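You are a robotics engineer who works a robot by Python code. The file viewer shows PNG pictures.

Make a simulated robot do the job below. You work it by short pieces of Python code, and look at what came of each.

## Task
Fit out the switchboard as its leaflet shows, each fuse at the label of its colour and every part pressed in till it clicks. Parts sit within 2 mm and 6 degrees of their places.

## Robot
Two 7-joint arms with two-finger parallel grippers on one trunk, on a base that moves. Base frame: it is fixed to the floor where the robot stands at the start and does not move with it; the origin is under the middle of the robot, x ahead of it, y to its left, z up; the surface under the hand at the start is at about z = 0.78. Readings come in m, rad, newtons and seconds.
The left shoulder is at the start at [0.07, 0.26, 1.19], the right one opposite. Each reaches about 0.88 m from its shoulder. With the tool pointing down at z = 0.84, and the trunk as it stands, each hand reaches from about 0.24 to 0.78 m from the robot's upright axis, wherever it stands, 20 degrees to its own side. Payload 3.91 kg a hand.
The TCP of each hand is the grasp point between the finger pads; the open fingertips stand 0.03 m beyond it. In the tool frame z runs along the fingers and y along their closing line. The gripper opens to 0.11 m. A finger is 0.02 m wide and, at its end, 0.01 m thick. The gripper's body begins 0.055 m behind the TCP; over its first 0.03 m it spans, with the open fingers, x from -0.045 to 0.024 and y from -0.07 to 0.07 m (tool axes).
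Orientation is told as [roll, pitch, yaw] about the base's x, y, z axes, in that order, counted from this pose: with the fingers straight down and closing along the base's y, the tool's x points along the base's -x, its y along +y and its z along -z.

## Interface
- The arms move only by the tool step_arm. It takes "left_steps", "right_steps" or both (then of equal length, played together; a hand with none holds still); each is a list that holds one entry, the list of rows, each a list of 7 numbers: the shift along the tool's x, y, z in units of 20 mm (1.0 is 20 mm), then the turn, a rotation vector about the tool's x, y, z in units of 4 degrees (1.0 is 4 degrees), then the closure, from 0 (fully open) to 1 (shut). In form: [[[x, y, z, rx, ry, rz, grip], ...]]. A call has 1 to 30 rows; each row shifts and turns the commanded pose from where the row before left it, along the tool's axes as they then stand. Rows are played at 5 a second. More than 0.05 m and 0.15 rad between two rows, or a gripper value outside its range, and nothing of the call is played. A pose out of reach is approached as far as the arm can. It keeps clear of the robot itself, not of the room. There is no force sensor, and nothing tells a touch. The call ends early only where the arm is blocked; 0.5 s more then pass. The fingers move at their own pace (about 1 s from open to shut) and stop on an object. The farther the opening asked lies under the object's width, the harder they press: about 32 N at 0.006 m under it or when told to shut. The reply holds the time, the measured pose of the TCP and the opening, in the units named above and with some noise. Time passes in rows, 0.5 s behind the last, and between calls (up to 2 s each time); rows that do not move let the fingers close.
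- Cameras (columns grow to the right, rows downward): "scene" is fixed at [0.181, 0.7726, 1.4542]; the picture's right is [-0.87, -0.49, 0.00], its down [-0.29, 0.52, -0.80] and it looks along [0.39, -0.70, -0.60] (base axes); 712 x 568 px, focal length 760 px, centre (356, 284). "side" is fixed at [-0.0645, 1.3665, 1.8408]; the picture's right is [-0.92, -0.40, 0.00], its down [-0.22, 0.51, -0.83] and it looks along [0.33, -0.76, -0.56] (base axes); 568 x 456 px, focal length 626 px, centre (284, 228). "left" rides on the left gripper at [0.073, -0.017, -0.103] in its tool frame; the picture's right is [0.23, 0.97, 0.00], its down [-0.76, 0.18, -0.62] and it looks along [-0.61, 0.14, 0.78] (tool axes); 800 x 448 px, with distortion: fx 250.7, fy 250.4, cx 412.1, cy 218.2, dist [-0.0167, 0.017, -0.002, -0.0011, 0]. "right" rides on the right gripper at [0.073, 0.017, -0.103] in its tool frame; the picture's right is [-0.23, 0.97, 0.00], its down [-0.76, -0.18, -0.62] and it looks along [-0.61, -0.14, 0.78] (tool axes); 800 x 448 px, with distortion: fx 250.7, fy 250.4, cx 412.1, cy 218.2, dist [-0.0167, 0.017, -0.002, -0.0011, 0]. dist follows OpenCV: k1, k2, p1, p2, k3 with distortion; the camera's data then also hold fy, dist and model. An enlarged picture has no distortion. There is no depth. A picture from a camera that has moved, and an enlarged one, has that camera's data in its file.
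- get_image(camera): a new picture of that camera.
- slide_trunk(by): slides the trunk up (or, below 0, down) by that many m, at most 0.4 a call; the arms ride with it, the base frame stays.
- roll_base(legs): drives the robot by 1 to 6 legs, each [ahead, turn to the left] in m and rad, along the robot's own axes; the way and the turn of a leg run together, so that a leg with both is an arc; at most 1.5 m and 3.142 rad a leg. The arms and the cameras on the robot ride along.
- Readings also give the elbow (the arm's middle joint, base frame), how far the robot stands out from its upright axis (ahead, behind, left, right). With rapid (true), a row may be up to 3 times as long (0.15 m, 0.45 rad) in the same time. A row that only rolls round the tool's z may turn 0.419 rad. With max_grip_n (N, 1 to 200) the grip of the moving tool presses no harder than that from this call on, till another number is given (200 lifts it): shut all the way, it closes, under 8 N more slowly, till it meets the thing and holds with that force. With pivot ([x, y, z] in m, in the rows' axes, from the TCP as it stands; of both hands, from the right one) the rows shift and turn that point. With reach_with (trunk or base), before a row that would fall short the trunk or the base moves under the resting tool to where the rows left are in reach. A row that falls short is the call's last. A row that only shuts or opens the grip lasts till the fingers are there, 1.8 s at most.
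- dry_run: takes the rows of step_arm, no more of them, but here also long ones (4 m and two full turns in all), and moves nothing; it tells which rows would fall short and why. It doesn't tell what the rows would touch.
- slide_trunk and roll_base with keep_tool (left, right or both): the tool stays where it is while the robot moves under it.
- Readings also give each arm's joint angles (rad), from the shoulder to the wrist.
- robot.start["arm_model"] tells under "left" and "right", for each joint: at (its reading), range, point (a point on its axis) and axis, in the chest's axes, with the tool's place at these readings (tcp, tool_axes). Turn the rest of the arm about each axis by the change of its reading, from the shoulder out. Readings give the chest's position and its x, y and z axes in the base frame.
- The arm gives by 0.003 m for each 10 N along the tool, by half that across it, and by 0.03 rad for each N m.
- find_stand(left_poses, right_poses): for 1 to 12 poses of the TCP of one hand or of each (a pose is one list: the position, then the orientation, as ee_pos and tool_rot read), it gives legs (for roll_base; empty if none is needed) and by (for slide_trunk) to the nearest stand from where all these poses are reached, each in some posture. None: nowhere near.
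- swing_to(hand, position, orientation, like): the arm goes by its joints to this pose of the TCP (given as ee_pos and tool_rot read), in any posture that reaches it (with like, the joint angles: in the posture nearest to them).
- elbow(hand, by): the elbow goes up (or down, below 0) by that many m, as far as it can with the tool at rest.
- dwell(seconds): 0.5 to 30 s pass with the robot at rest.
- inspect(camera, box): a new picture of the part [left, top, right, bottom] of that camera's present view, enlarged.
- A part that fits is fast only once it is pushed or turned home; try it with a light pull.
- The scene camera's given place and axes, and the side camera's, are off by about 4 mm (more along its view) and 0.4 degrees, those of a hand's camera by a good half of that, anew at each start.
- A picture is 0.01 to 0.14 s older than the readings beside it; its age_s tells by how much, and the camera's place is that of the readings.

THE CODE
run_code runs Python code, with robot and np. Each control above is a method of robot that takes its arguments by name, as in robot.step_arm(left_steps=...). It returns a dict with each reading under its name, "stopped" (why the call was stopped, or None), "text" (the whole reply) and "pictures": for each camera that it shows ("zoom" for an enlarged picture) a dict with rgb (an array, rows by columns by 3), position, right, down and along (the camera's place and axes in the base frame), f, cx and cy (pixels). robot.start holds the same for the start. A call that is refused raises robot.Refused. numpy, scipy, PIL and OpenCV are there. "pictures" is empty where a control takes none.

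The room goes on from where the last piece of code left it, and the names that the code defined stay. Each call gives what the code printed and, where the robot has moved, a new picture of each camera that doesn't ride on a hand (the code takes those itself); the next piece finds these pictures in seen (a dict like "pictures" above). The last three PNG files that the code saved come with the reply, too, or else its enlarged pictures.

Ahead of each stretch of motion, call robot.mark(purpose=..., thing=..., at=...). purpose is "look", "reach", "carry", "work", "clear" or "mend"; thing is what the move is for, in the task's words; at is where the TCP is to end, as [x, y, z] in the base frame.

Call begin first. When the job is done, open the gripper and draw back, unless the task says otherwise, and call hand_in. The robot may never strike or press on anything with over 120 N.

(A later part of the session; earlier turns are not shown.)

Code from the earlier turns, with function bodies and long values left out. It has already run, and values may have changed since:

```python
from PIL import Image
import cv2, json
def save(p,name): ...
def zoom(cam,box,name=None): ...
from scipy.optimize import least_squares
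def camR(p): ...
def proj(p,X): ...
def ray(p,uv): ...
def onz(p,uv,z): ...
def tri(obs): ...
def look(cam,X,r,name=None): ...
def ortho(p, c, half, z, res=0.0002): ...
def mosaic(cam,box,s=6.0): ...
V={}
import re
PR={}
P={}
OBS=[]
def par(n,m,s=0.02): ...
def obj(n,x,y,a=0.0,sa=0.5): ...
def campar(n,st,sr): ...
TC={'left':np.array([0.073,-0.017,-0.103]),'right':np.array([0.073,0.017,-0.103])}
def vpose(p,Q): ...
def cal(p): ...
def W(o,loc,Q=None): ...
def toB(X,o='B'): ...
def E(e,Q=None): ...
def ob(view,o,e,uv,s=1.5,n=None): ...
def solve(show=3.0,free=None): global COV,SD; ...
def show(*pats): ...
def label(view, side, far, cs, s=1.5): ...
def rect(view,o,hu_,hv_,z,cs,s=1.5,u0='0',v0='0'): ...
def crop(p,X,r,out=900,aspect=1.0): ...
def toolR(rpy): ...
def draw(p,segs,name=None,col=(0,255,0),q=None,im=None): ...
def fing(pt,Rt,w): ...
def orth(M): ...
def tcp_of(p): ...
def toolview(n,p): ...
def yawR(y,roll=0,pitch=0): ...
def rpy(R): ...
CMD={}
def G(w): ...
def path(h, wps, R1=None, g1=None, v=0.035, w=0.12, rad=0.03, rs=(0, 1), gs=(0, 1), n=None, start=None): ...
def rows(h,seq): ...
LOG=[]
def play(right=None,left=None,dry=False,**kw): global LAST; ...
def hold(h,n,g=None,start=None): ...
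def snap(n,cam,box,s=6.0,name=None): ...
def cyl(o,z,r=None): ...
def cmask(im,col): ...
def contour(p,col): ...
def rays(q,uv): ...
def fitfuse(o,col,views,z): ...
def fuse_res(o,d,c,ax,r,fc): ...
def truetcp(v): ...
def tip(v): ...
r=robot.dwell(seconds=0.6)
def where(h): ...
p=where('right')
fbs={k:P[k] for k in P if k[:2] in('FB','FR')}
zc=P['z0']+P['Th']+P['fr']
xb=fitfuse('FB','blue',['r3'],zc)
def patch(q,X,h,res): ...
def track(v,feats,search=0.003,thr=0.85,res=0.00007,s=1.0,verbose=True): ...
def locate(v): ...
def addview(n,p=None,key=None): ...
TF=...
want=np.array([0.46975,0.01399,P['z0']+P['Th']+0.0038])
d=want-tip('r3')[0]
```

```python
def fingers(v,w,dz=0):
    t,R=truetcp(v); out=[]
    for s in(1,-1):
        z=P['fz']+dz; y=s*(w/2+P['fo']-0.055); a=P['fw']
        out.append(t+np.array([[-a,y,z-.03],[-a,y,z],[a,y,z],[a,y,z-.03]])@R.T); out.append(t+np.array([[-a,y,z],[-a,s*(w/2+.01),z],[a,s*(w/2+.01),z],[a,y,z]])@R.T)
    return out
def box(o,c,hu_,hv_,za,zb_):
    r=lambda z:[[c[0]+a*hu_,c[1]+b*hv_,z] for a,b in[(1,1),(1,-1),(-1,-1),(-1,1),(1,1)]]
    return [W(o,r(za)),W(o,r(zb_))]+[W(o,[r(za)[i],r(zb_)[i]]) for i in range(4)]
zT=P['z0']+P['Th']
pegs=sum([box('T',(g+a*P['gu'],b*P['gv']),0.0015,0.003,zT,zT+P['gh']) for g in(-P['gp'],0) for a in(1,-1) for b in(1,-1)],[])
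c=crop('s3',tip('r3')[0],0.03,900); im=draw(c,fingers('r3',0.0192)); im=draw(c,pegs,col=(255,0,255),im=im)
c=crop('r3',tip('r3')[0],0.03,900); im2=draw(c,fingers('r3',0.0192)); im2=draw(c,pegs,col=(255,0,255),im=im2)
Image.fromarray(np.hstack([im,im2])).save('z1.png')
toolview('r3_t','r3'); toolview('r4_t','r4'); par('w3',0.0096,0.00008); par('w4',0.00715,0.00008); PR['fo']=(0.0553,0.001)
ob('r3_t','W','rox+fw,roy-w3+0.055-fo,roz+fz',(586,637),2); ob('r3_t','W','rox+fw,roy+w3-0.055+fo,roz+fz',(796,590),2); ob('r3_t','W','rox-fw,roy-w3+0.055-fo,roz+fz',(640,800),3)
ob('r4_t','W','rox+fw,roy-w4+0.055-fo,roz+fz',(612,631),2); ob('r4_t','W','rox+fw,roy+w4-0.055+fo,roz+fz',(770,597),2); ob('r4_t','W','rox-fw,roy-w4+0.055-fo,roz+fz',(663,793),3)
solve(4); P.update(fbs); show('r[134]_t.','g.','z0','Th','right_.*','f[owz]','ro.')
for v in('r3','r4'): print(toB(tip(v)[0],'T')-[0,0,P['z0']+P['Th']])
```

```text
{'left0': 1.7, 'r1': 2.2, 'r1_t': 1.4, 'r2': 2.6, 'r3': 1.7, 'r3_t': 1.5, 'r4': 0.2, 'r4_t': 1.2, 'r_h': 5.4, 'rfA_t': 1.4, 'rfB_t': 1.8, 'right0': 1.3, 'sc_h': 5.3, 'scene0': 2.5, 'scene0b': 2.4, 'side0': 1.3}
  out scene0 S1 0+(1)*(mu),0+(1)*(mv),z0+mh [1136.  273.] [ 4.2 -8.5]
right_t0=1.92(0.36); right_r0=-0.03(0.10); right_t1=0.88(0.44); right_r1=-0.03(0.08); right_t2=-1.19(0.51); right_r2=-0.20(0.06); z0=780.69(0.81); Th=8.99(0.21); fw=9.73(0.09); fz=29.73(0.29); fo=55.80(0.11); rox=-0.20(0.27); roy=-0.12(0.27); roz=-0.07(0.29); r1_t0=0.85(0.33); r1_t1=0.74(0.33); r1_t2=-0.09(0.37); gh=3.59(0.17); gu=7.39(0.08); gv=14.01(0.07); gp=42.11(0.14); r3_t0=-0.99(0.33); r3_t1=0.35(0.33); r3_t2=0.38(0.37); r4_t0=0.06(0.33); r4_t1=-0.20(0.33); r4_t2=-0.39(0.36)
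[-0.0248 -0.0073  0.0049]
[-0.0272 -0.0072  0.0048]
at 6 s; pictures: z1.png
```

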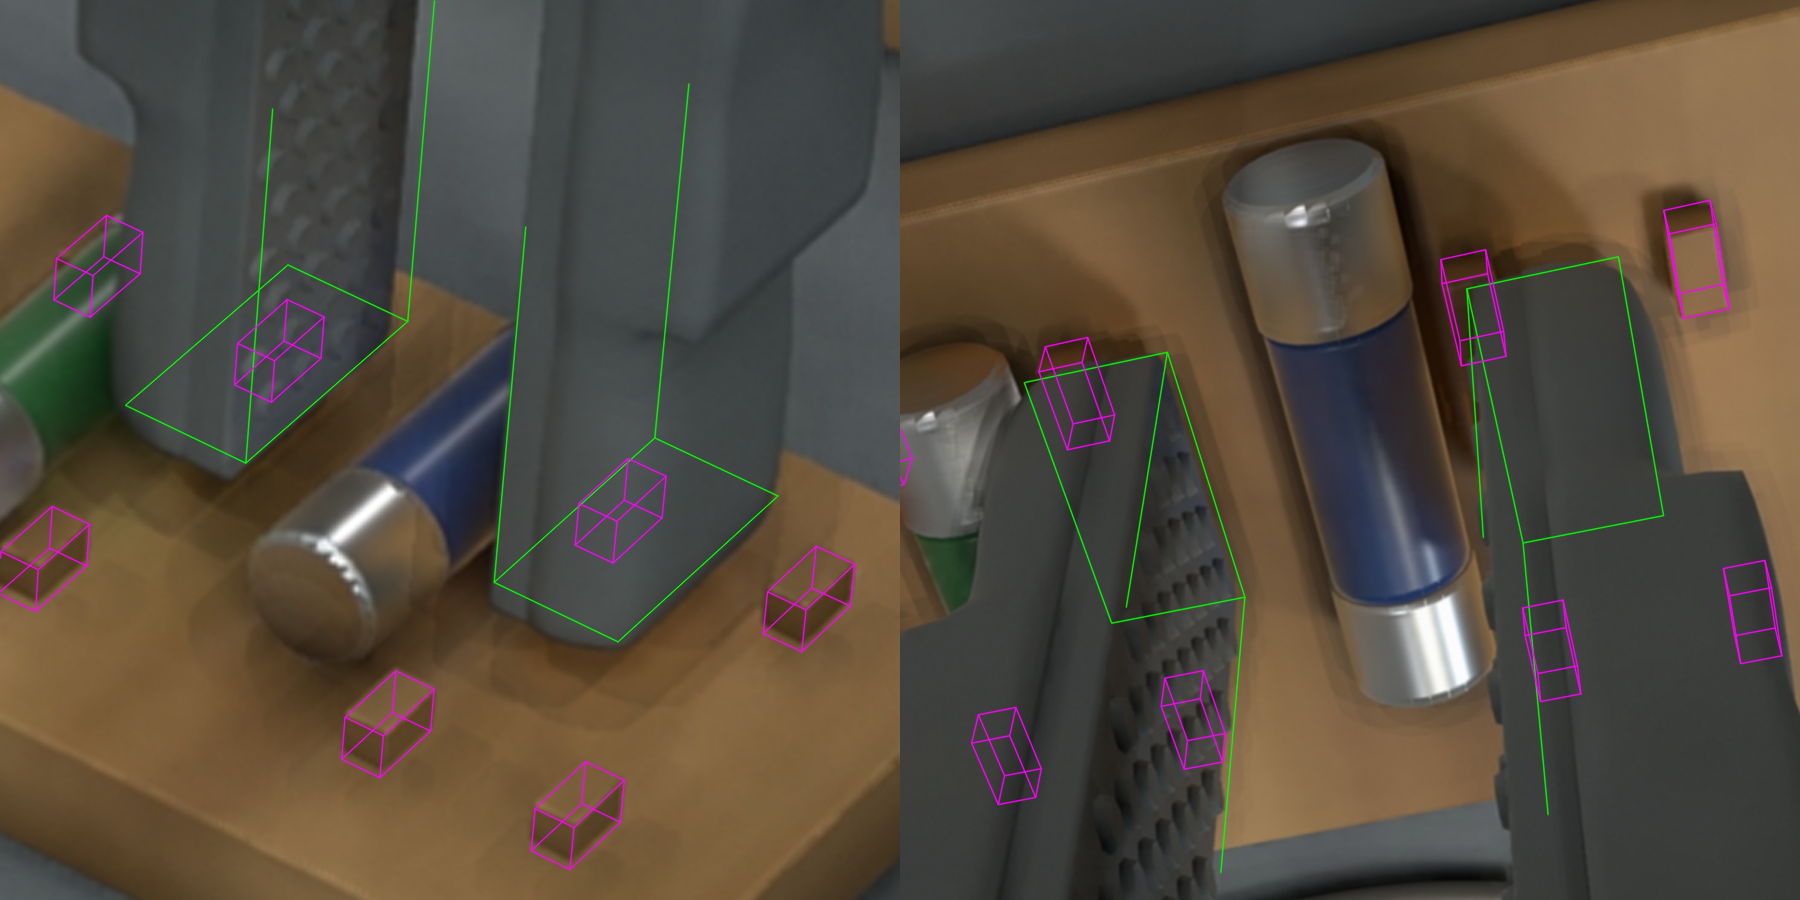

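```python
zc=P['z0']+P['Th']+P['fr']
xb=fitfuse('FB','blue',['r1'],zc); fitfuse('FB','blue',['scene0'],zc)
e1=tip('r1')[0]-(LOG[0][1]['p']+LOG[0][1]['R'][:,2]*0.03); e3=tip('r3')[0]-(LOG[1][1]['p']+LOG[1][1]['R'][:,2]*0.03); print(1000*e1,1000*e3)
off=np.array([(e1[0]+e3[0])/2,(e1[1]+e3[1])/2,e1[2]])
want=np.array([xb[0],xb[1],tip('r4')[0][2]-0.0004]); pc=want-off-CMD['right']['R'][:,2]*0.03; print(1000*(pc-CMD['right']['p']))
sq=path('right',[pc],n=2); sq+=hold('right',1,start=sq[-1])+hold('right',1,g=1.0,start=sq[-1])
play(right=sq,max_grip_n=20)
snap('r5','right',[290,60,530,230],6,'z1.png'); track('r5',TF); locate('r5'); print(1000*(tip('r5')[0]-want))
```

```text
FB ['r1'] [469.4   13.86   4.37   9.96] -9.73 0.034
FB ['scene0'] [469.78  13.11   4.43   9.92] -9.99 0.048
[-1.0001 -0.644   1.9234] [ 0.2166 -0.8499  4.0433]
[ 0.4469 -0.6414  3.8232]
t=7.5 right n=4 cmd=[0.4699 0.0145 0.8222] [ 0.2 -0.2 80.5] err(mm)=[-0.1 -0.8  1.1] rot=[ 0.2  0.1 80.6] w=0.0094 q=[1.686, -0.134, -2.152, 1.571, -0.972, 0.115, 1.869]
r5 tcp [0.4693 0.0147 0.8231] err [-0.57  0.24  0.98] rpy [ 0.17  0.01 80.5 ]
r5 tracked 4 of 7 shift [0.16 0.47 0.  ] sd [0.35 0.11 0.  ]
r5 pose fix [-0.33 -0.93  0.93 -0.27 -0.32  0.77] rms 0.56
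[-0.3426  0.1175  0.3356]
at 8 s; pictures: scene, side, z1.png
```

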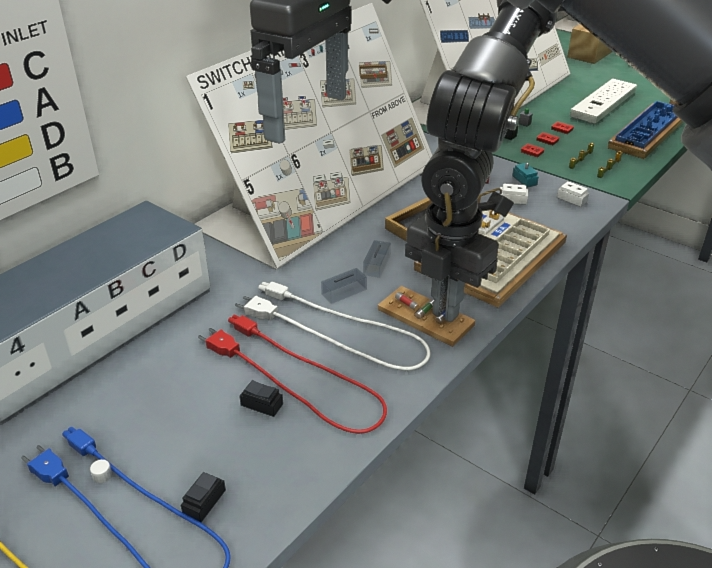

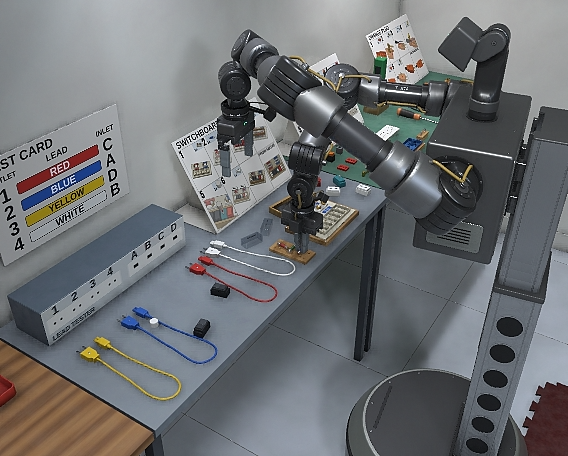

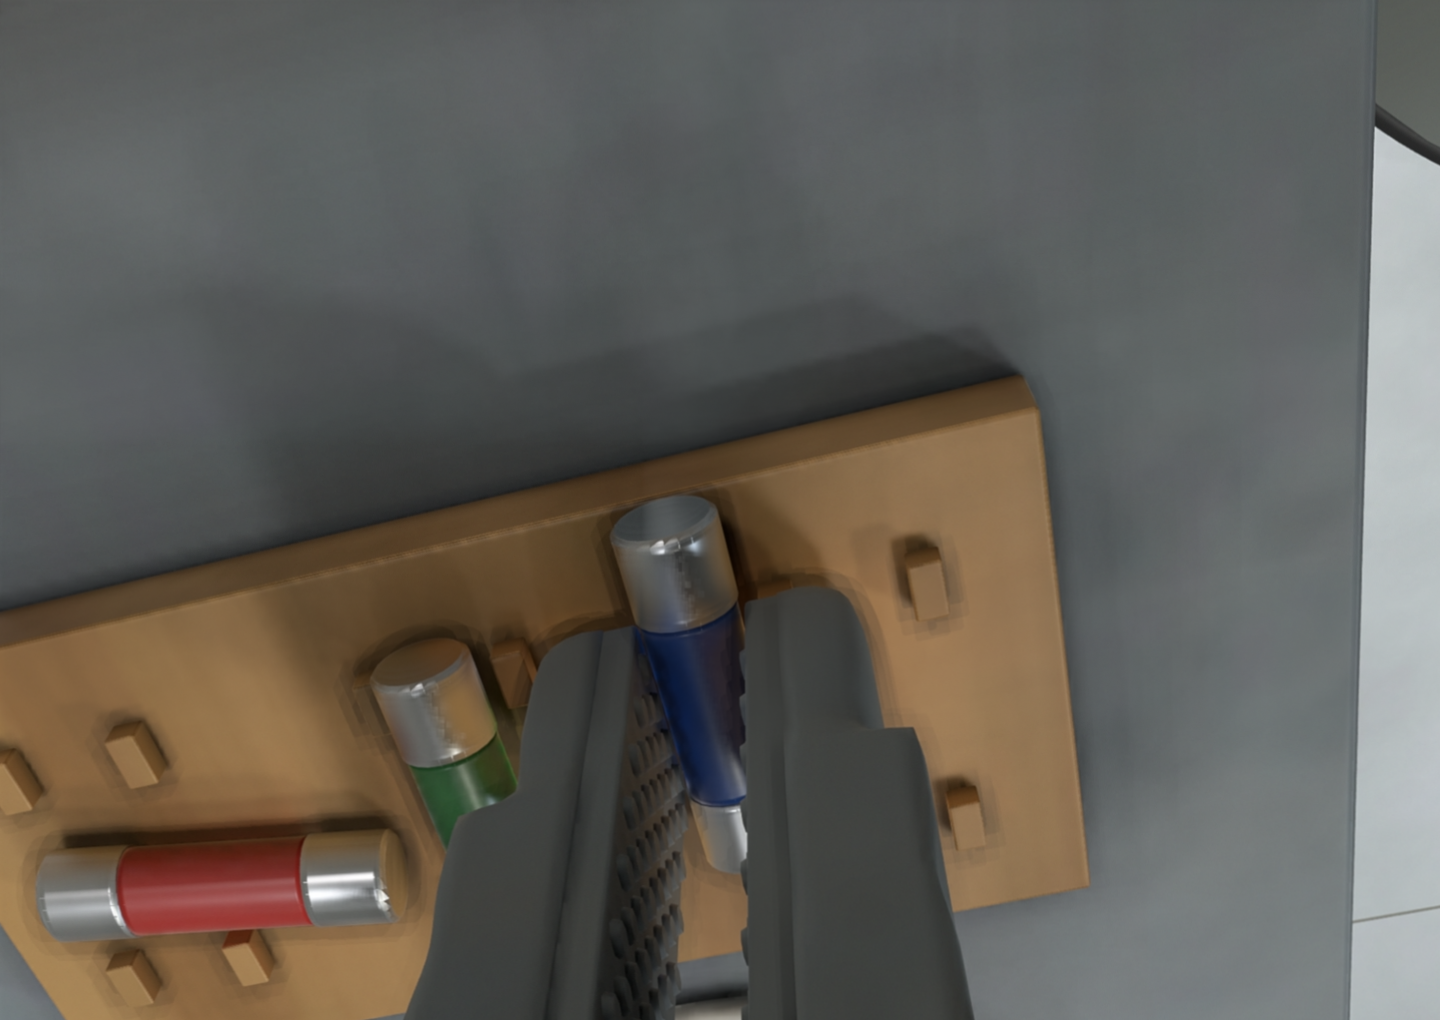

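```python
HB=W('B',[P['hu'],-P['hv'],P['zb']+P['ph']+P['sh']+P['fr']]); HR=W('B',[P['hu'],P['hv'],P['zb']+P['ph']+P['sh']+P['fr']]); print(HB,HR)
def mark(p,t,at): robot.mark(purpose=p,thing=t,at=[round(float(x),4) for x in at])
mark('carry','blue fuse',HB+[0,0,0.029])
play(right=path('right',[CMD['right']['p']+[0,0,0.012]],n=3))
snap('r6','right',[290,60,530,230],6,'z1.png');
```

```text
[ 0.4981 -0.2168  0.8153] [ 0.513  -0.1262  0.8153]
t=8.6 right n=3 cmd=[0.4699 0.0145 0.8342] [ 0.2 -0.2 80.5] err(mm)=[-0.5  0.5  1.5] rot=[ 0.2  0.1 80.6] w=0.0094 q=[1.707, -0.129, -2.136, 1.583, -0.986, 0.129, 1.876]
r6 tcp [0.469  0.0135 0.8351] err [-0.87 -1.02  0.97] rpy [ 0.13  0.02 80.64]
at 9 s; pictures: scene, side, z1.png
```

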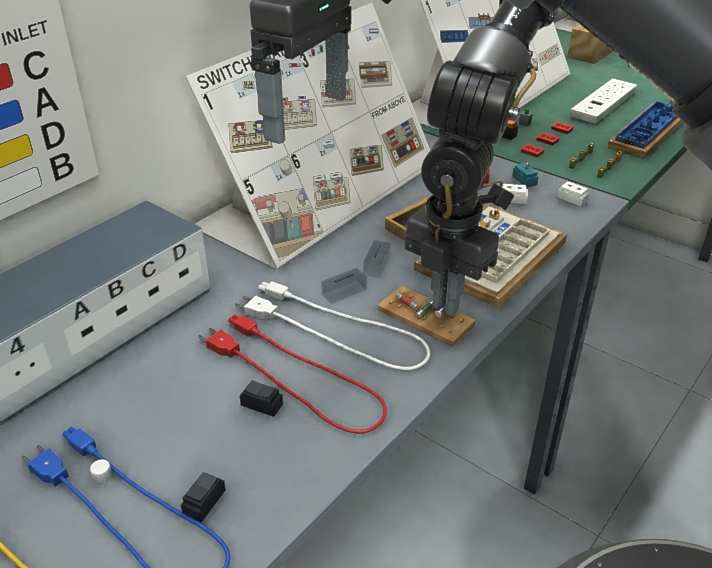

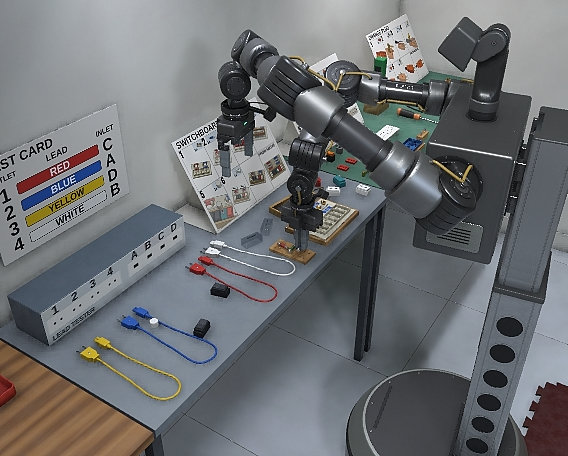

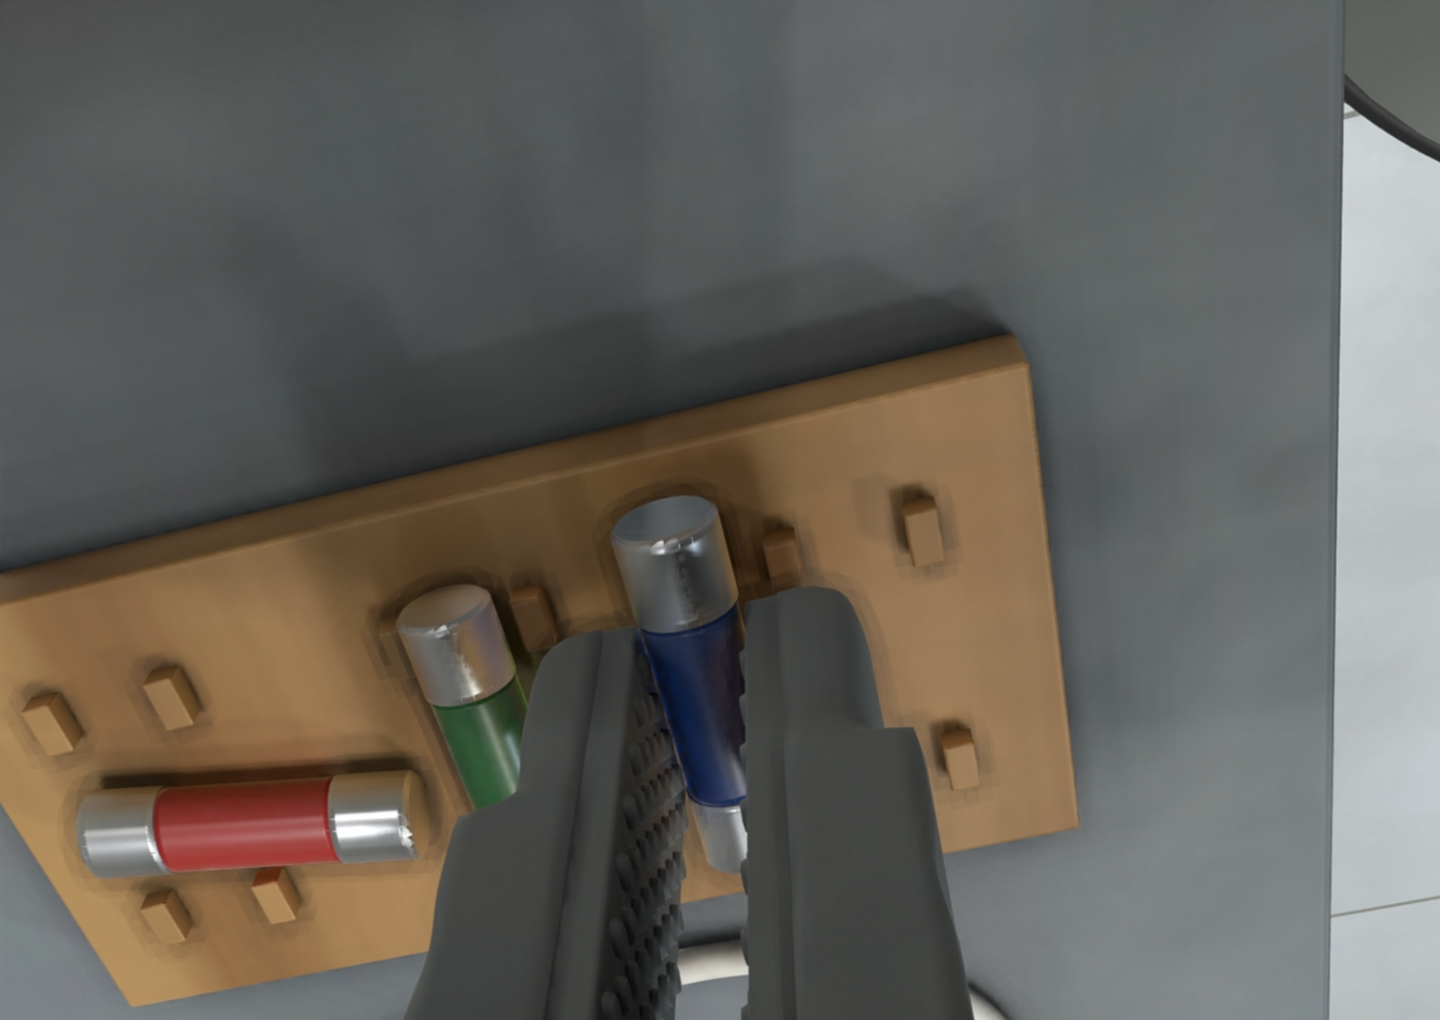

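```python
ya=np.degrees(P['B_a']); OFF={'right':np.array([-0.0005,-0.0007,0.0013]),'left':np.zeros(3)}
tgt=HB+[0,0,0.0295+0.013]-OFF['right']; c=CMD['right']['p']
play(right=path('right',[[c[0],c[1],0.874],[tgt[0],tgt[1],0.876],tgt],yawR(ya+90),v=0.03,rad=0.03))
snap('r7','right',[230,30,600,235],5,'z1.png');
```

```text
t=11.4 right n=12 cmd=[ 0.4986 -0.2161  0.8565] [ 0.   0.  80.7] err(mm)=[-0.  -1.9  0.9] rot=[ 0.1  0.1 80.6] w=0.0094 q=[1.791, 0.443, -2.203, 1.855, -1.005, 0.051, 1.525]
r7 tcp [ 0.499  -0.2162  0.8572] err [ 0.4  -0.03  0.77] rpy [ 0.13  0.01 80.53]
at 11 s; pictures: scene, side, z1.png
```

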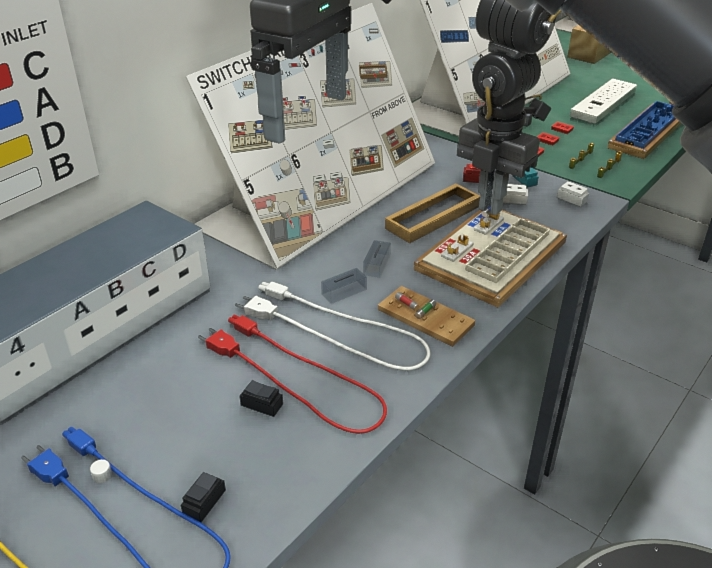

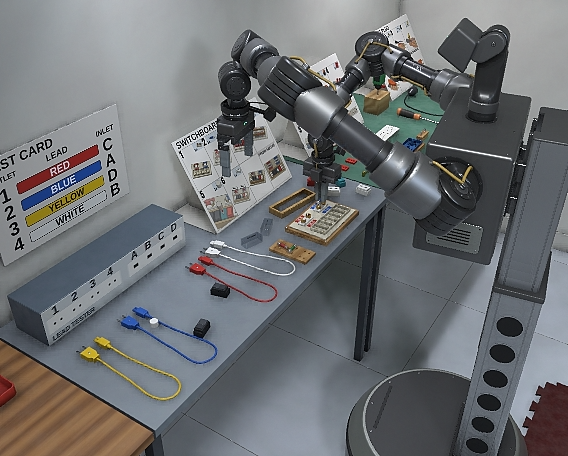

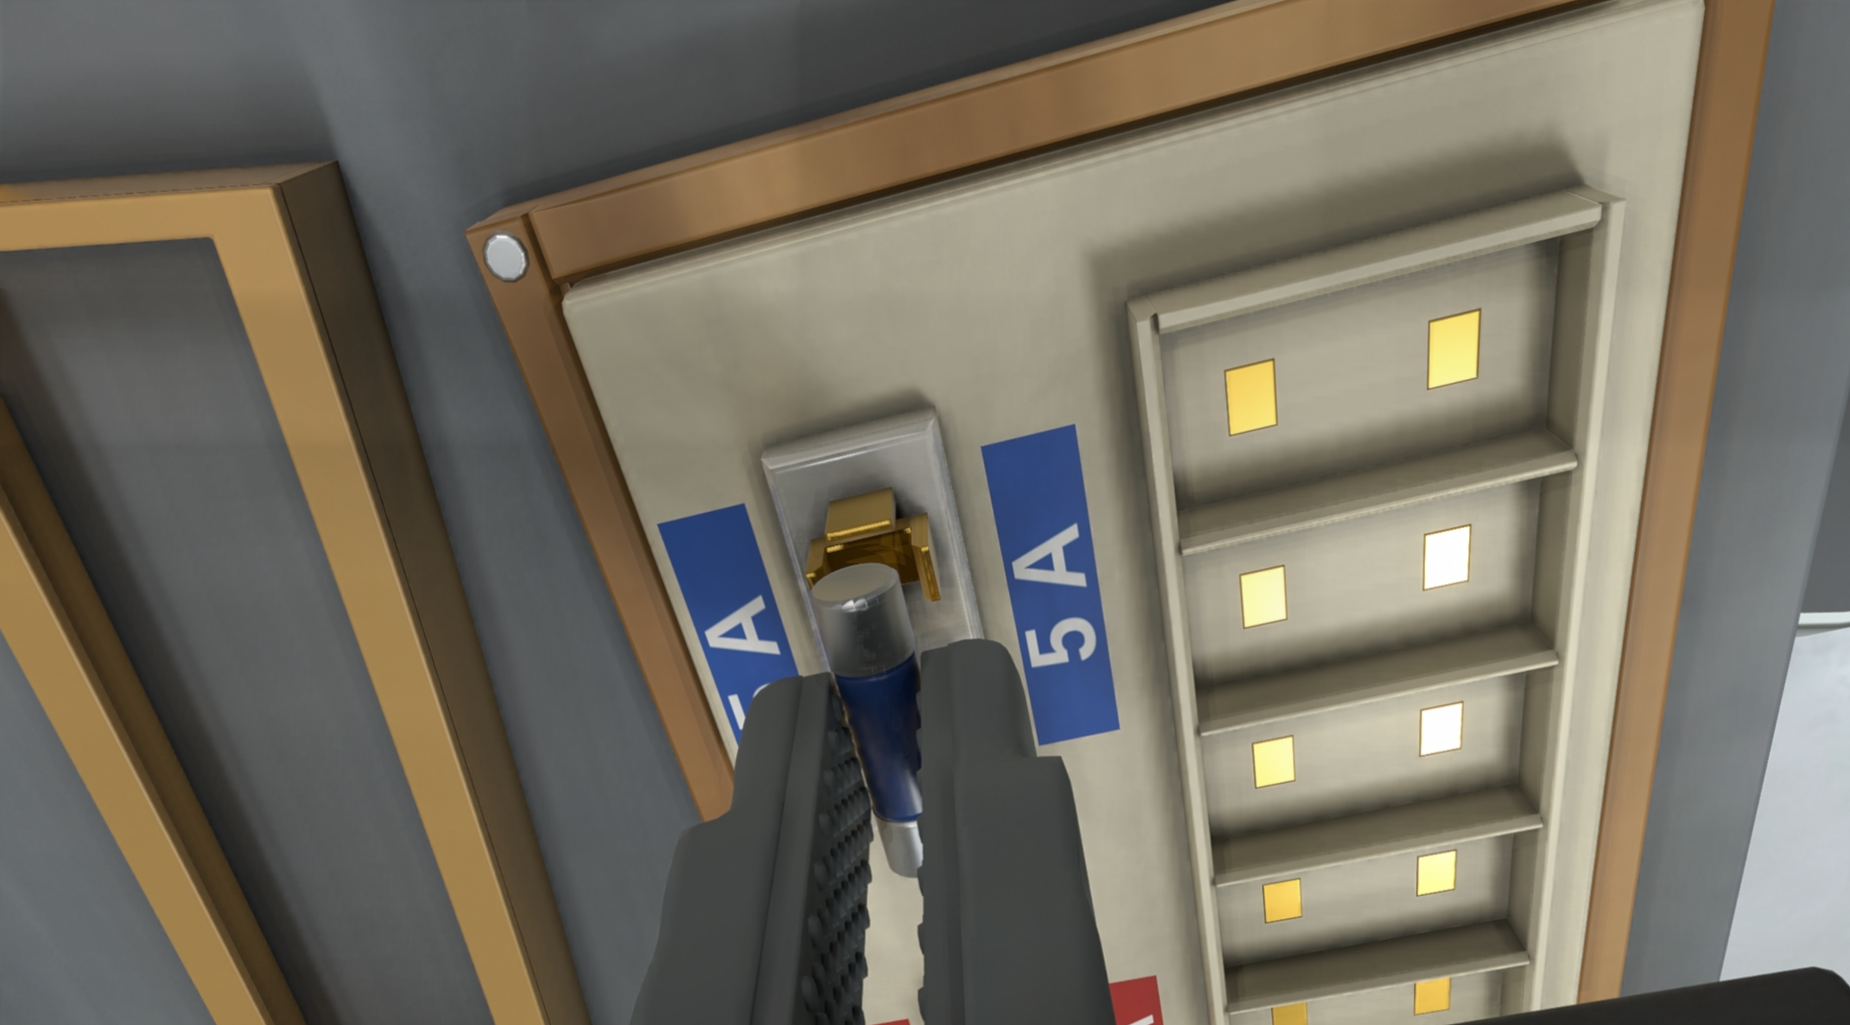

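```python
v='r7'
label(v,-1,-1,[(1040,745),(981,446),(1075,424),(1120,729)]); label(v,-1,1,[None,(658,523),(745,503),None]); label(v,1,-1,[None,None,(1157,975),None])
rect(v,'B','su','sv','zs',[None,(506,257),None,None],u0='su0')
par('pit',0.0262); par('ku',0.012); par('zk',P['zb']+0.0005); par('du',0.0237); par('zd',P['zt'])
def pads(v,d,s=1.5):
    for i,pr_ in d.items():
        for a,uv in zip((1,-1),pr_):
            if uv: ob(v,'B',f'({a})*ku,({i-2.5})*pit,zk',uv,s)
pads('r7',{0:[(1251,397),(1454,349)],1:[(1263,597),(1447,557)],2:[(1273,761),(1441,729)],3:[(1282,900),(1436,872)]})
pads('scene0',{5:[(1015,711),(1101,747)],4:[(1071,661),(1157,696)],3:[(1127,613),(1211,647)],2:[(1179,566),(1264,600)],1:[(1232,521),(1315,553)],0:[(1282,476),(1365,508)]})
pads('right0',{0:[(726,21),None],1:[(822,13),None]})
rect(v,'B','tu','tv','zb',[None,(1128,301),(1584,186),None],2); rect(v,'B','tu','tv','zt',[None,(1140,320),(1625,202),None],2)
for i,(a,b) in enumerate([((1182,551),(1576,461)),((1202,733),(1557,660)),((1218,883),(1541,823)),((1232,1008),(1529,961))]):
    ob(v,'B',f'du,({i-2})*pit,zd',a,2.5); ob(v,'B',f'-du,({i-2})*pit,zd',b,2.5)
rect(v,'F','fu','fv','z0+fh',[None,None,(276,185),None],2); rect(v,'F','fu','fv','z0',[None,None,(338,161),None],2); rect(v,'F','fiu','fiv','z0+fh',[None,None,(213,237),None],2)
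rect(v,'B','pu','pv','zb',[None,None,(934,404),None],3,'hu','-hv')
ob(v,'B','hu+eu,-hv-ev,zb+ph',(828,503),2); ob(v,'B','hu-eu,-hv-ev,zb+ph',(892,488),2); ob(v,'B','hu-cu,-hv-cv2,zb+ph',(927,513),2); ob(v,'B','hu-cu,-hv-cv1,zb+ph+ch',(941,599),2)
track('r6',TF,search=0.003)
solve(4); P.update(fbs); show('r[0-9]_t.','z.','right_.*','f[owz]','ro.','B_.','h[uv]','l.','pit','ku','du','t[uv]','p[uvh]','c.*','e.','sh','f[uvh]','fi.','F_.')
print('tip-holder',1000*(toB(tip('r7')[0])-E('hu,-hv,zb+ph+sh+fr')), rpy(tip('r7')[1])-[0,0,np.degrees(P['B_a'])+90])
snap('s7','scene',[440,180,555,270],6); c=crop('s7',HB+[0,0,0.005],0.03,900)
def holder(sv):
    z=P['zb']+P['ph']; o=[]
    for s in(1,-1):
        o+=box('B',(P['hu'],sv*P['hv']+s*(P['cv1']+P['cv2'])/2),P['cu'],(P['cv2']-P['cv1'])/2,z,z+P['ch'])
    return o+box('B',(P['hu'],sv*P['hv']),P['pu'],P['pv'],P['zb'],z)
def fuse_in_hand(v,x=0,dz=-0.0005):
    t,R=tip(v); a=np.linspace(0,2*np.pi,40); r=P['fr']
    return [t+np.stack([np.full(40,s+x),r*np.cos(a),dz+r*np.sin(a)],1)@R.T for s in(-0.019,-0.01,0.01,0.019)]
ims=[]
for k in('s7','r7'):
    c=crop(k,HB+[0,0,0.006],0.03,900); im=draw(c,fingers('r7',0.0094)+fuse_in_hand('r7')); ims.append(draw(c,holder(-1),col=(255,0,255),im=im))
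Image.fromarray(np.hstack(ims)).save('z1.png')
```

```text
r6 tracked 6 of 7 shift [-0.88 -0.67  0.  ] sd [0.08 0.05 0.  ]
{'left0': 1.7, 'r1': 2.1, 'r1_t': 1.3, 'r2': 3.0, 'r3': 1.8, 'r3_t': 1.5, 'r4': 0.2, 'r4_t': 1.3, 'r5': 0.5, 'r6': 0.3, 'r7': 2.0, 'r_h': 5.9, 'rfA_t': 1.5, 'rfB_t': 1.7, 'right0': 1.3, 'sc_h': 5.5, 'scene0': 2.6, 'scene0b': 2.4, 'side0': 1.3}
  out scene0 S1 0+(1)*(mu),0+(1)*(mv),z0+mh [1136.  273.] [ 4.5 -8.6]
right_t0=1.71(0.34); right_r0=-0.02(0.09); right_t1=0.96(0.42); right_r1=0.05(0.08); right_t2=-1.37(0.50); right_r2=-0.20(0.06); z0=780.73(0.71); B_x=444.92(0.38); B_y=-161.57(0.37); B_a=-9.21(0.07); zb=800.32(0.69); hu=61.30(0.13); hv=45.92(0.09); lo=21.53(0.07); lw=21.93(0.08); lh=5.77(0.06); zs=796.46(0.71); tu=25.67(0.11); tv=80.24(0.17); zt=809.73(0.72); F_x=596.14(0.51); F_y=-223.29(0.43); F_a=-19.02(0.10); fu=28.29(0.13); fv=83.08(0.18); fh=19.93(0.22); fiu=19.57(0.15); fiv=78.47(0.19); pu=10.90(0.13); pv=27.88(0.16); ph=5.59(0.16); cu=7.44(0.06); cv1=10.57(0.10); cv2=17.36(0.11); ch=11.03(0.19); sh=4.16(0.27); ciu=5.49(0.22); ev=21.30(0.17); eu=4.03(0.12); eh=11.16(0.28); fw=9.73(0.09); fz=29.69(0.29); fo=55.82(0.11); rox=-0.19(0.27); roy=-0.12(0.26); roz=-0.11(0.29); r1_t0=0.85(0.26); r1_t1=0.91(0.27); r1_t2=-0.39(0.31); r2_t0=0.00(0.60); r2_t1=0.00(0.60); r2_t2=0.00(0.60); r3_t0=-1.01(0.26); r3_t1=0.53(0.27); r3_t2=0.09(0.30); r4_t0=0.05(0.25); r4_t1=-0.01(0.26); r4_t2=-0.69(0.28); r5_t0=-0.35(0.25); r5_t1=-0.73(0.26); r5_t2=0.61(0.29); r6_t0=0.79(0.25); r6_t1=0.76(0.26); r6_t2=-0.09(0.28); r7_t0=-0.37(0.33); r7_t1=-0.64(0.39); r7_t2=0.87(0.34); pit=26.46(0.06); ku=12.06(0.07); zk=800.92(0.69); du=23.34(0.13); zd=810.21(0.71)
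tip-holder [ 0.6363  0.1635 13.3237] [ 0.1583  0.0017 -0.2319]
at 11 s; pictures: z1.png
```

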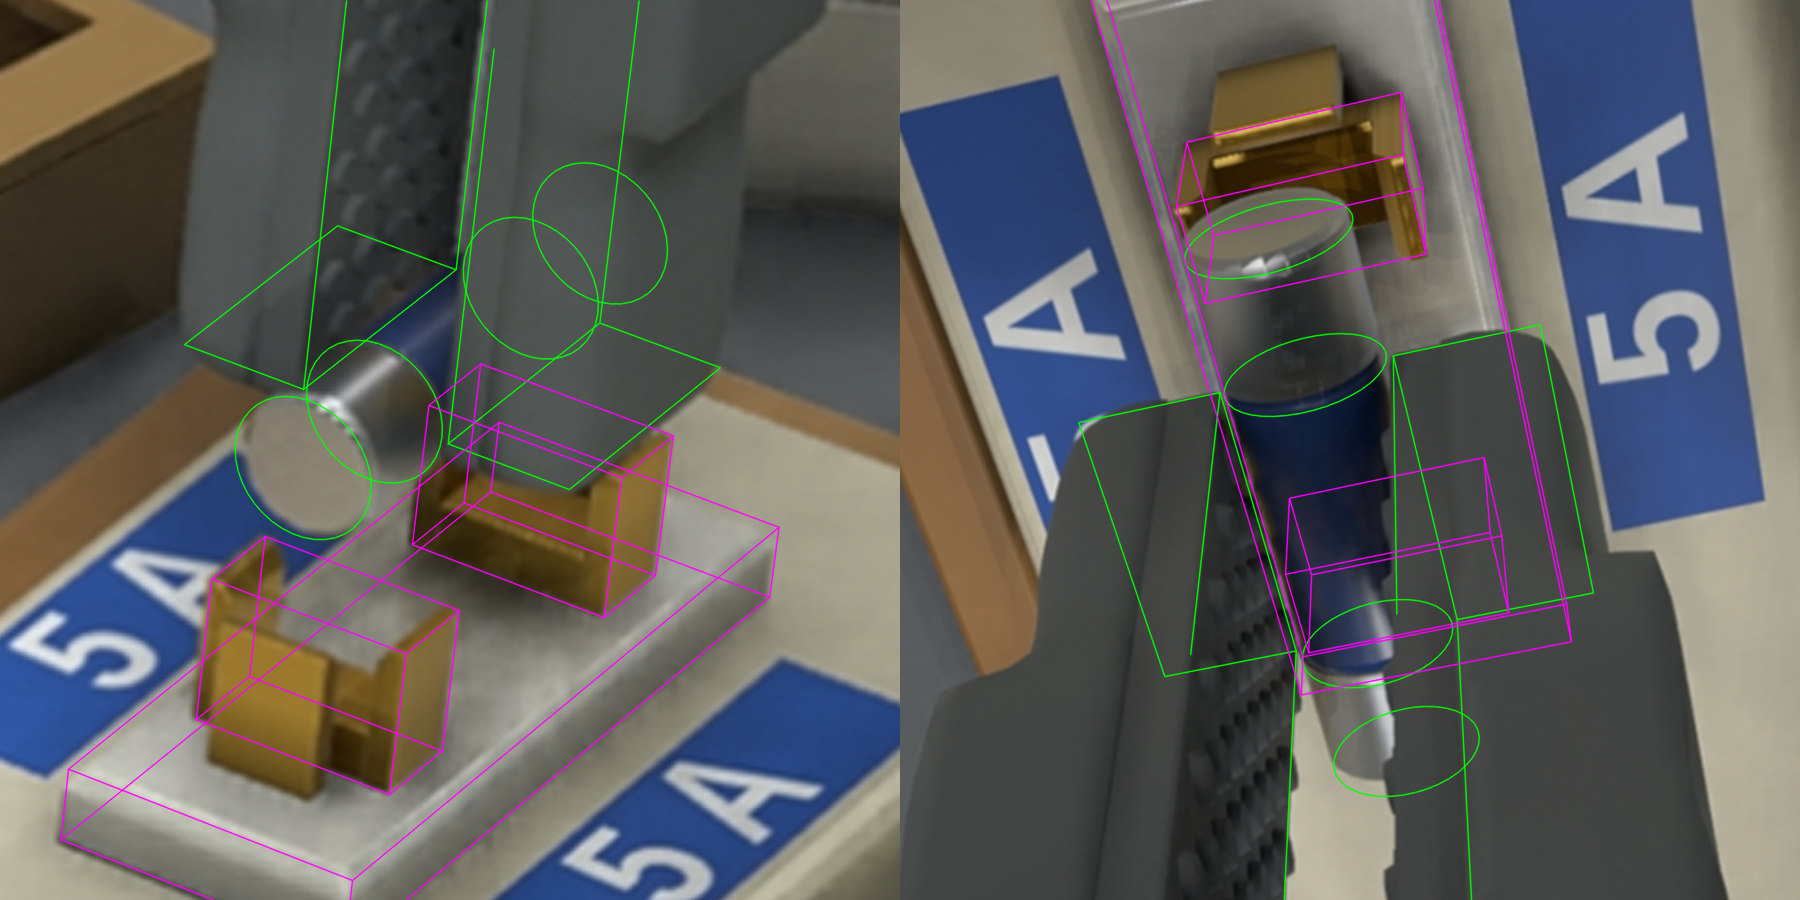

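```python
def toolexpr(v,loc):
    p=V[v]; t,R=tcp_of(p); k=p['key']; h=p['cam'][0]; l=[f'({a})+{h}o{b}' for a,b in zip(loc,'xyz')]
    return ','.join(f"{t[i]:.6f}+{k}_t{i}+"+'+'.join(f"({R[i,j]:.6f})*({l[j]})" for j in range(3)) for i in range(3))
addview('s3c',crop('s3',W('T',[-0.025,-0.002,P['z0']+0.014]),0.02,900),'s3'); addview('s7c',crop('s7',HB+[0,0.008,0.011],0.02,900),'s7')
Image.fromarray(np.hstack([np.clip(V[k]['rgb']*1.6,0,255).astype(np.uint8) for k in('s3c','s7c')])).save('z1.png')
```

```text
at 11 s; pictures: z1.png
```

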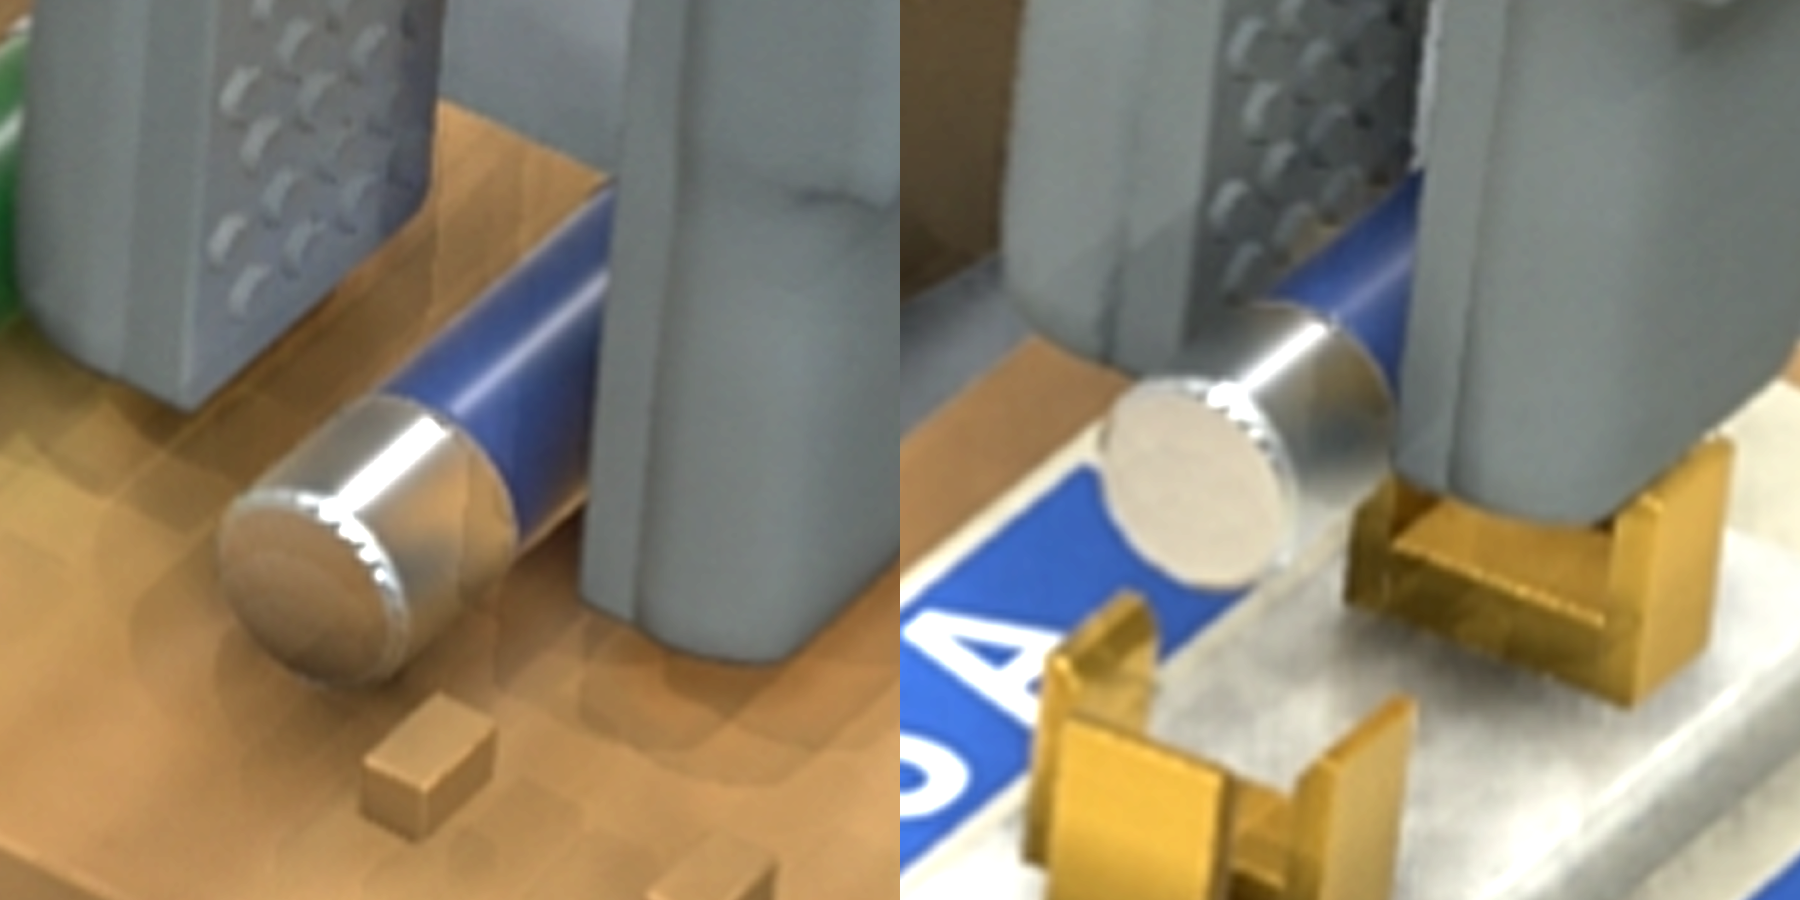

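```python
par('w7',0.0047,0.00008); PR['fz']=(0.03,0.0003)
ob('s3c','W',toolexpr('r3',('-fw','-w3+0.055-fo','fz')),(187,414),3); ob('s3c','W',toolexpr('r3',('-fw','w3-0.055+fo','fz')),(579,597),3); ob('s3c','W',toolexpr('r3',('fw','-w3+0.055-fo','fz')),(430,207),5)
ob('s3c','T','-gp+gu,gv,z0+Th+gh',(429,742),3)
ob('s7c','W',toolexpr('r7',('-fw','w7-0.055+fo','fz')),(492,472),3)
ob('s7c','B','hu-cu,-hv-cv1,zb+ph',(733,709),3); ob('s7c','B','hu+cu,-hv-cv1,zb+ph',(443,600),3); ob('s7c','B','hu-cu,-hv-cv2,zb+ph+ch',(834,441),3); ob('s7c','B','hu-cu,-hv+cv1,zb+ph+ch',(517,703),3)
ob('s7c','B','hu+ciu,-hv-cv1,zb+ph+sh',(492,545),3); ob('s7c','B','hu-ciu,-hv-cv1,zb+ph+sh',(706,626),3)
toolview('r7_t','r7'); ob('r7_t','W','rox+fw,roy-w7+0.055-fo,roz+fz',(831,671),2); ob('r7_t','W','rox+fw,roy+w7-0.055+fo,roz+fz',(921,652),2)
par('ix',0.,0.003); par('iz',0.029,0.003); par('iy',0.,0.0005); PR['fl']=(0.019,0.00005)
ob('r7_t','W','rox+ix+fl,roy+iy,roz+iz',(855,584),1.5); ob('s7c','W',toolexpr('r7',('ix-fl','iy','iz')),(296,489),4)
solve(4); P.update(fbs); show('z.','right_.*','f[owz]','ro.','B_.','i[xyz]','gh','sh','c.*')
for v in('r3','r4'): print(toB(tip(v)[0],'T')-[0,0,P['z0']+P['Th']])
print('tip-holder',1000*(toB(tip('r7')[0])-E('hu,-hv,zb+ph+sh+fr')), rpy(tip('r7')[1])-[0,0,np.degrees(P['B_a'])+90])
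print([ (o['v'],o['r'].round(1)) for o in OBS if o['v'] in('s3c','s7c','rfA_t','rfB_t','r7_t')])
```

```text
{'left0': 1.7, 'r1': 2.2, 'r1_t': 1.3, 'r2': 3.5, 'r3': 1.8, 'r3_t': 1.7, 'r4': 0.3, 'r4_t': 1.2, 'r5': 0.6, 'r6': 0.4, 'r7': 1.9, 'r7_t': 0.8, 'r_h': 5.9, 'rfA_t': 1.3, 'rfB_t': 2.4, 'right0': 1.3, 's3c': 4.4, 's7c': 2.3, 'sc_h': 5.8, 'scene0': 2.7, 'scene0b': 2.4, 'side0': 1.3}
  out scene0 S1 0+(1)*(mu),0+(1)*(mv),z0+mh [1136.  273.] [ 4.4 -8.6]
right_t0=1.72(0.34); right_r0=-0.02(0.09); right_t1=0.92(0.41); right_r1=0.04(0.07); right_t2=-1.50(0.40); right_r2=-0.19(0.06); z0=780.92(0.51); B_x=444.89(0.36); B_y=-161.61(0.36); B_a=-9.21(0.07); zb=800.46(0.49); zs=796.64(0.52); zt=809.84(0.54); cu=7.45(0.05); cv1=10.57(0.08); cv2=17.34(0.10); ch=10.93(0.13); sh=3.81(0.14); ciu=5.55(0.09); fw=9.73(0.07); fz=29.90(0.29); fo=55.84(0.07); rox=-0.21(0.27); roy=-0.13(0.26); roz=-0.11(0.29); gh=3.55(0.13); zk=800.99(0.50); zd=810.22(0.55); ix=0.90(0.17); iz=28.82(0.37); iy=0.24(0.14)
[-0.0246 -0.0071  0.0044]
[-0.027  -0.0069  0.0042]
tip-holder [ 0.6959  0.462  12.8572] [ 0.1541  0.0094 -0.2238]
[('rfA_t', array([ 0.9, -0.7])), ('rfA_t', array([0.1, 1.5])), ('rfB_t', array([-1.9, -0.8])), ('rfB_t', array([-1.4, -2.3])), ('s3c', array([-0.1, -0.2])), ('s3c', array([0.2, 4.8])), ('s3c', array([ 1.3, -7.1])), ('s3c', array([0.8, 1.1])), ('s7c', array([ 1.2, -2.5])), ('s7c', array([0.1, 1.5])), ('s7c', array([3.9, 1.8])), ('s7c', array([1.6, 0.8])), ('s7c', array([-0.2, -1. ])), ('s7c', array([-0.3, -0.8])), ('s7c', array([-0.7, -1.1])), ('r7_t', array([-1. ,  0.4])), ('r7_t', array([ 0.8, -0.1])), ('r7_t', array([ 0.5, -0.4])), ('s7c', array([-2.4, -0.9]))]
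at 11 s; pictures: none, as the robot has not moved
```

```python
def Bv(du,dv,dz=0): return W('B',[du,dv,dz])-W('B',[0,0,0])
BF=[('B',f'hu+({f})*lo+({a})*lh,-hv+({b})*lw,zb','r7',0.0025) for f,a,b in[(-1,1,-1),(-1,-1,-1),(-1,-1,1),(1,1,-1),(1,-1,-1)]]+[('B',f'({a})*ku,({i-2.5})*pit,zk','r7',0.0045) for i in range(4) for a in(1,-1)]+[('B','su0+su,-sv,zs','r7',0.0035)]
c=CMD['right']['p']; d=Bv(-0.0005,-0.00015,-0.01395)
mark('work','blue fuse',c+d)
play(right=path('right',[c+d*[1,1,0.3],c+d],yawR(np.degrees(P['B_a'])+90.1),n=6))
def report(n,h,feats,ref,box,s=5,name='z1.png',**kw):
    snap(n,h,box,s,name); track(n,feats,**kw); locate(n); t,R=tip(n)
    print('tip-ref (u,v,z mm)',(1000*(toB(t)-ref)).round(2),'rpy',(rpy(R)-[0,0,np.degrees(P['B_a'])]).round(2),'tip-cmd',(1000*(t-CMD[h]['p']-CMD[h]['R'][:,2]*P['fz'])).round(2))
report('r8','right',BF,E('hu,-hv,zb+ph+sh+fr'),[300,50,560,220])
```

```text
t=12.8 right n=6 cmd=[ 0.4981 -0.2162  0.8425] [ 0.   0.  80.9] err(mm)=[ 0.6 -0.4  4.6] rot=[-0.1 -0.1 80.6] w=0.0094 q=[1.766, 0.442, -2.206, 1.84, -0.993, 0.033, 1.515]
r8 tcp [ 0.4974 -0.216   0.8486] err [-0.69  0.18  6.11] rpy [ 0.03 -0.03 80.53]
r8 tracked 12 of 14 shift [-0.63  0.14  0.  ] sd [0.18 0.21 0.  ]
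r8 pose fix [ 0.59  0.26 -0.78 -0.29 -0.43  1.17] rms 0.59
tip-ref (u,v,z mm) [0.03 1.13 2.94] rpy [ 0.   -0.02 89.81] tip-cmd [0.05 0.64 5.43]
at 13 s; pictures: scene, side, z1.png
```

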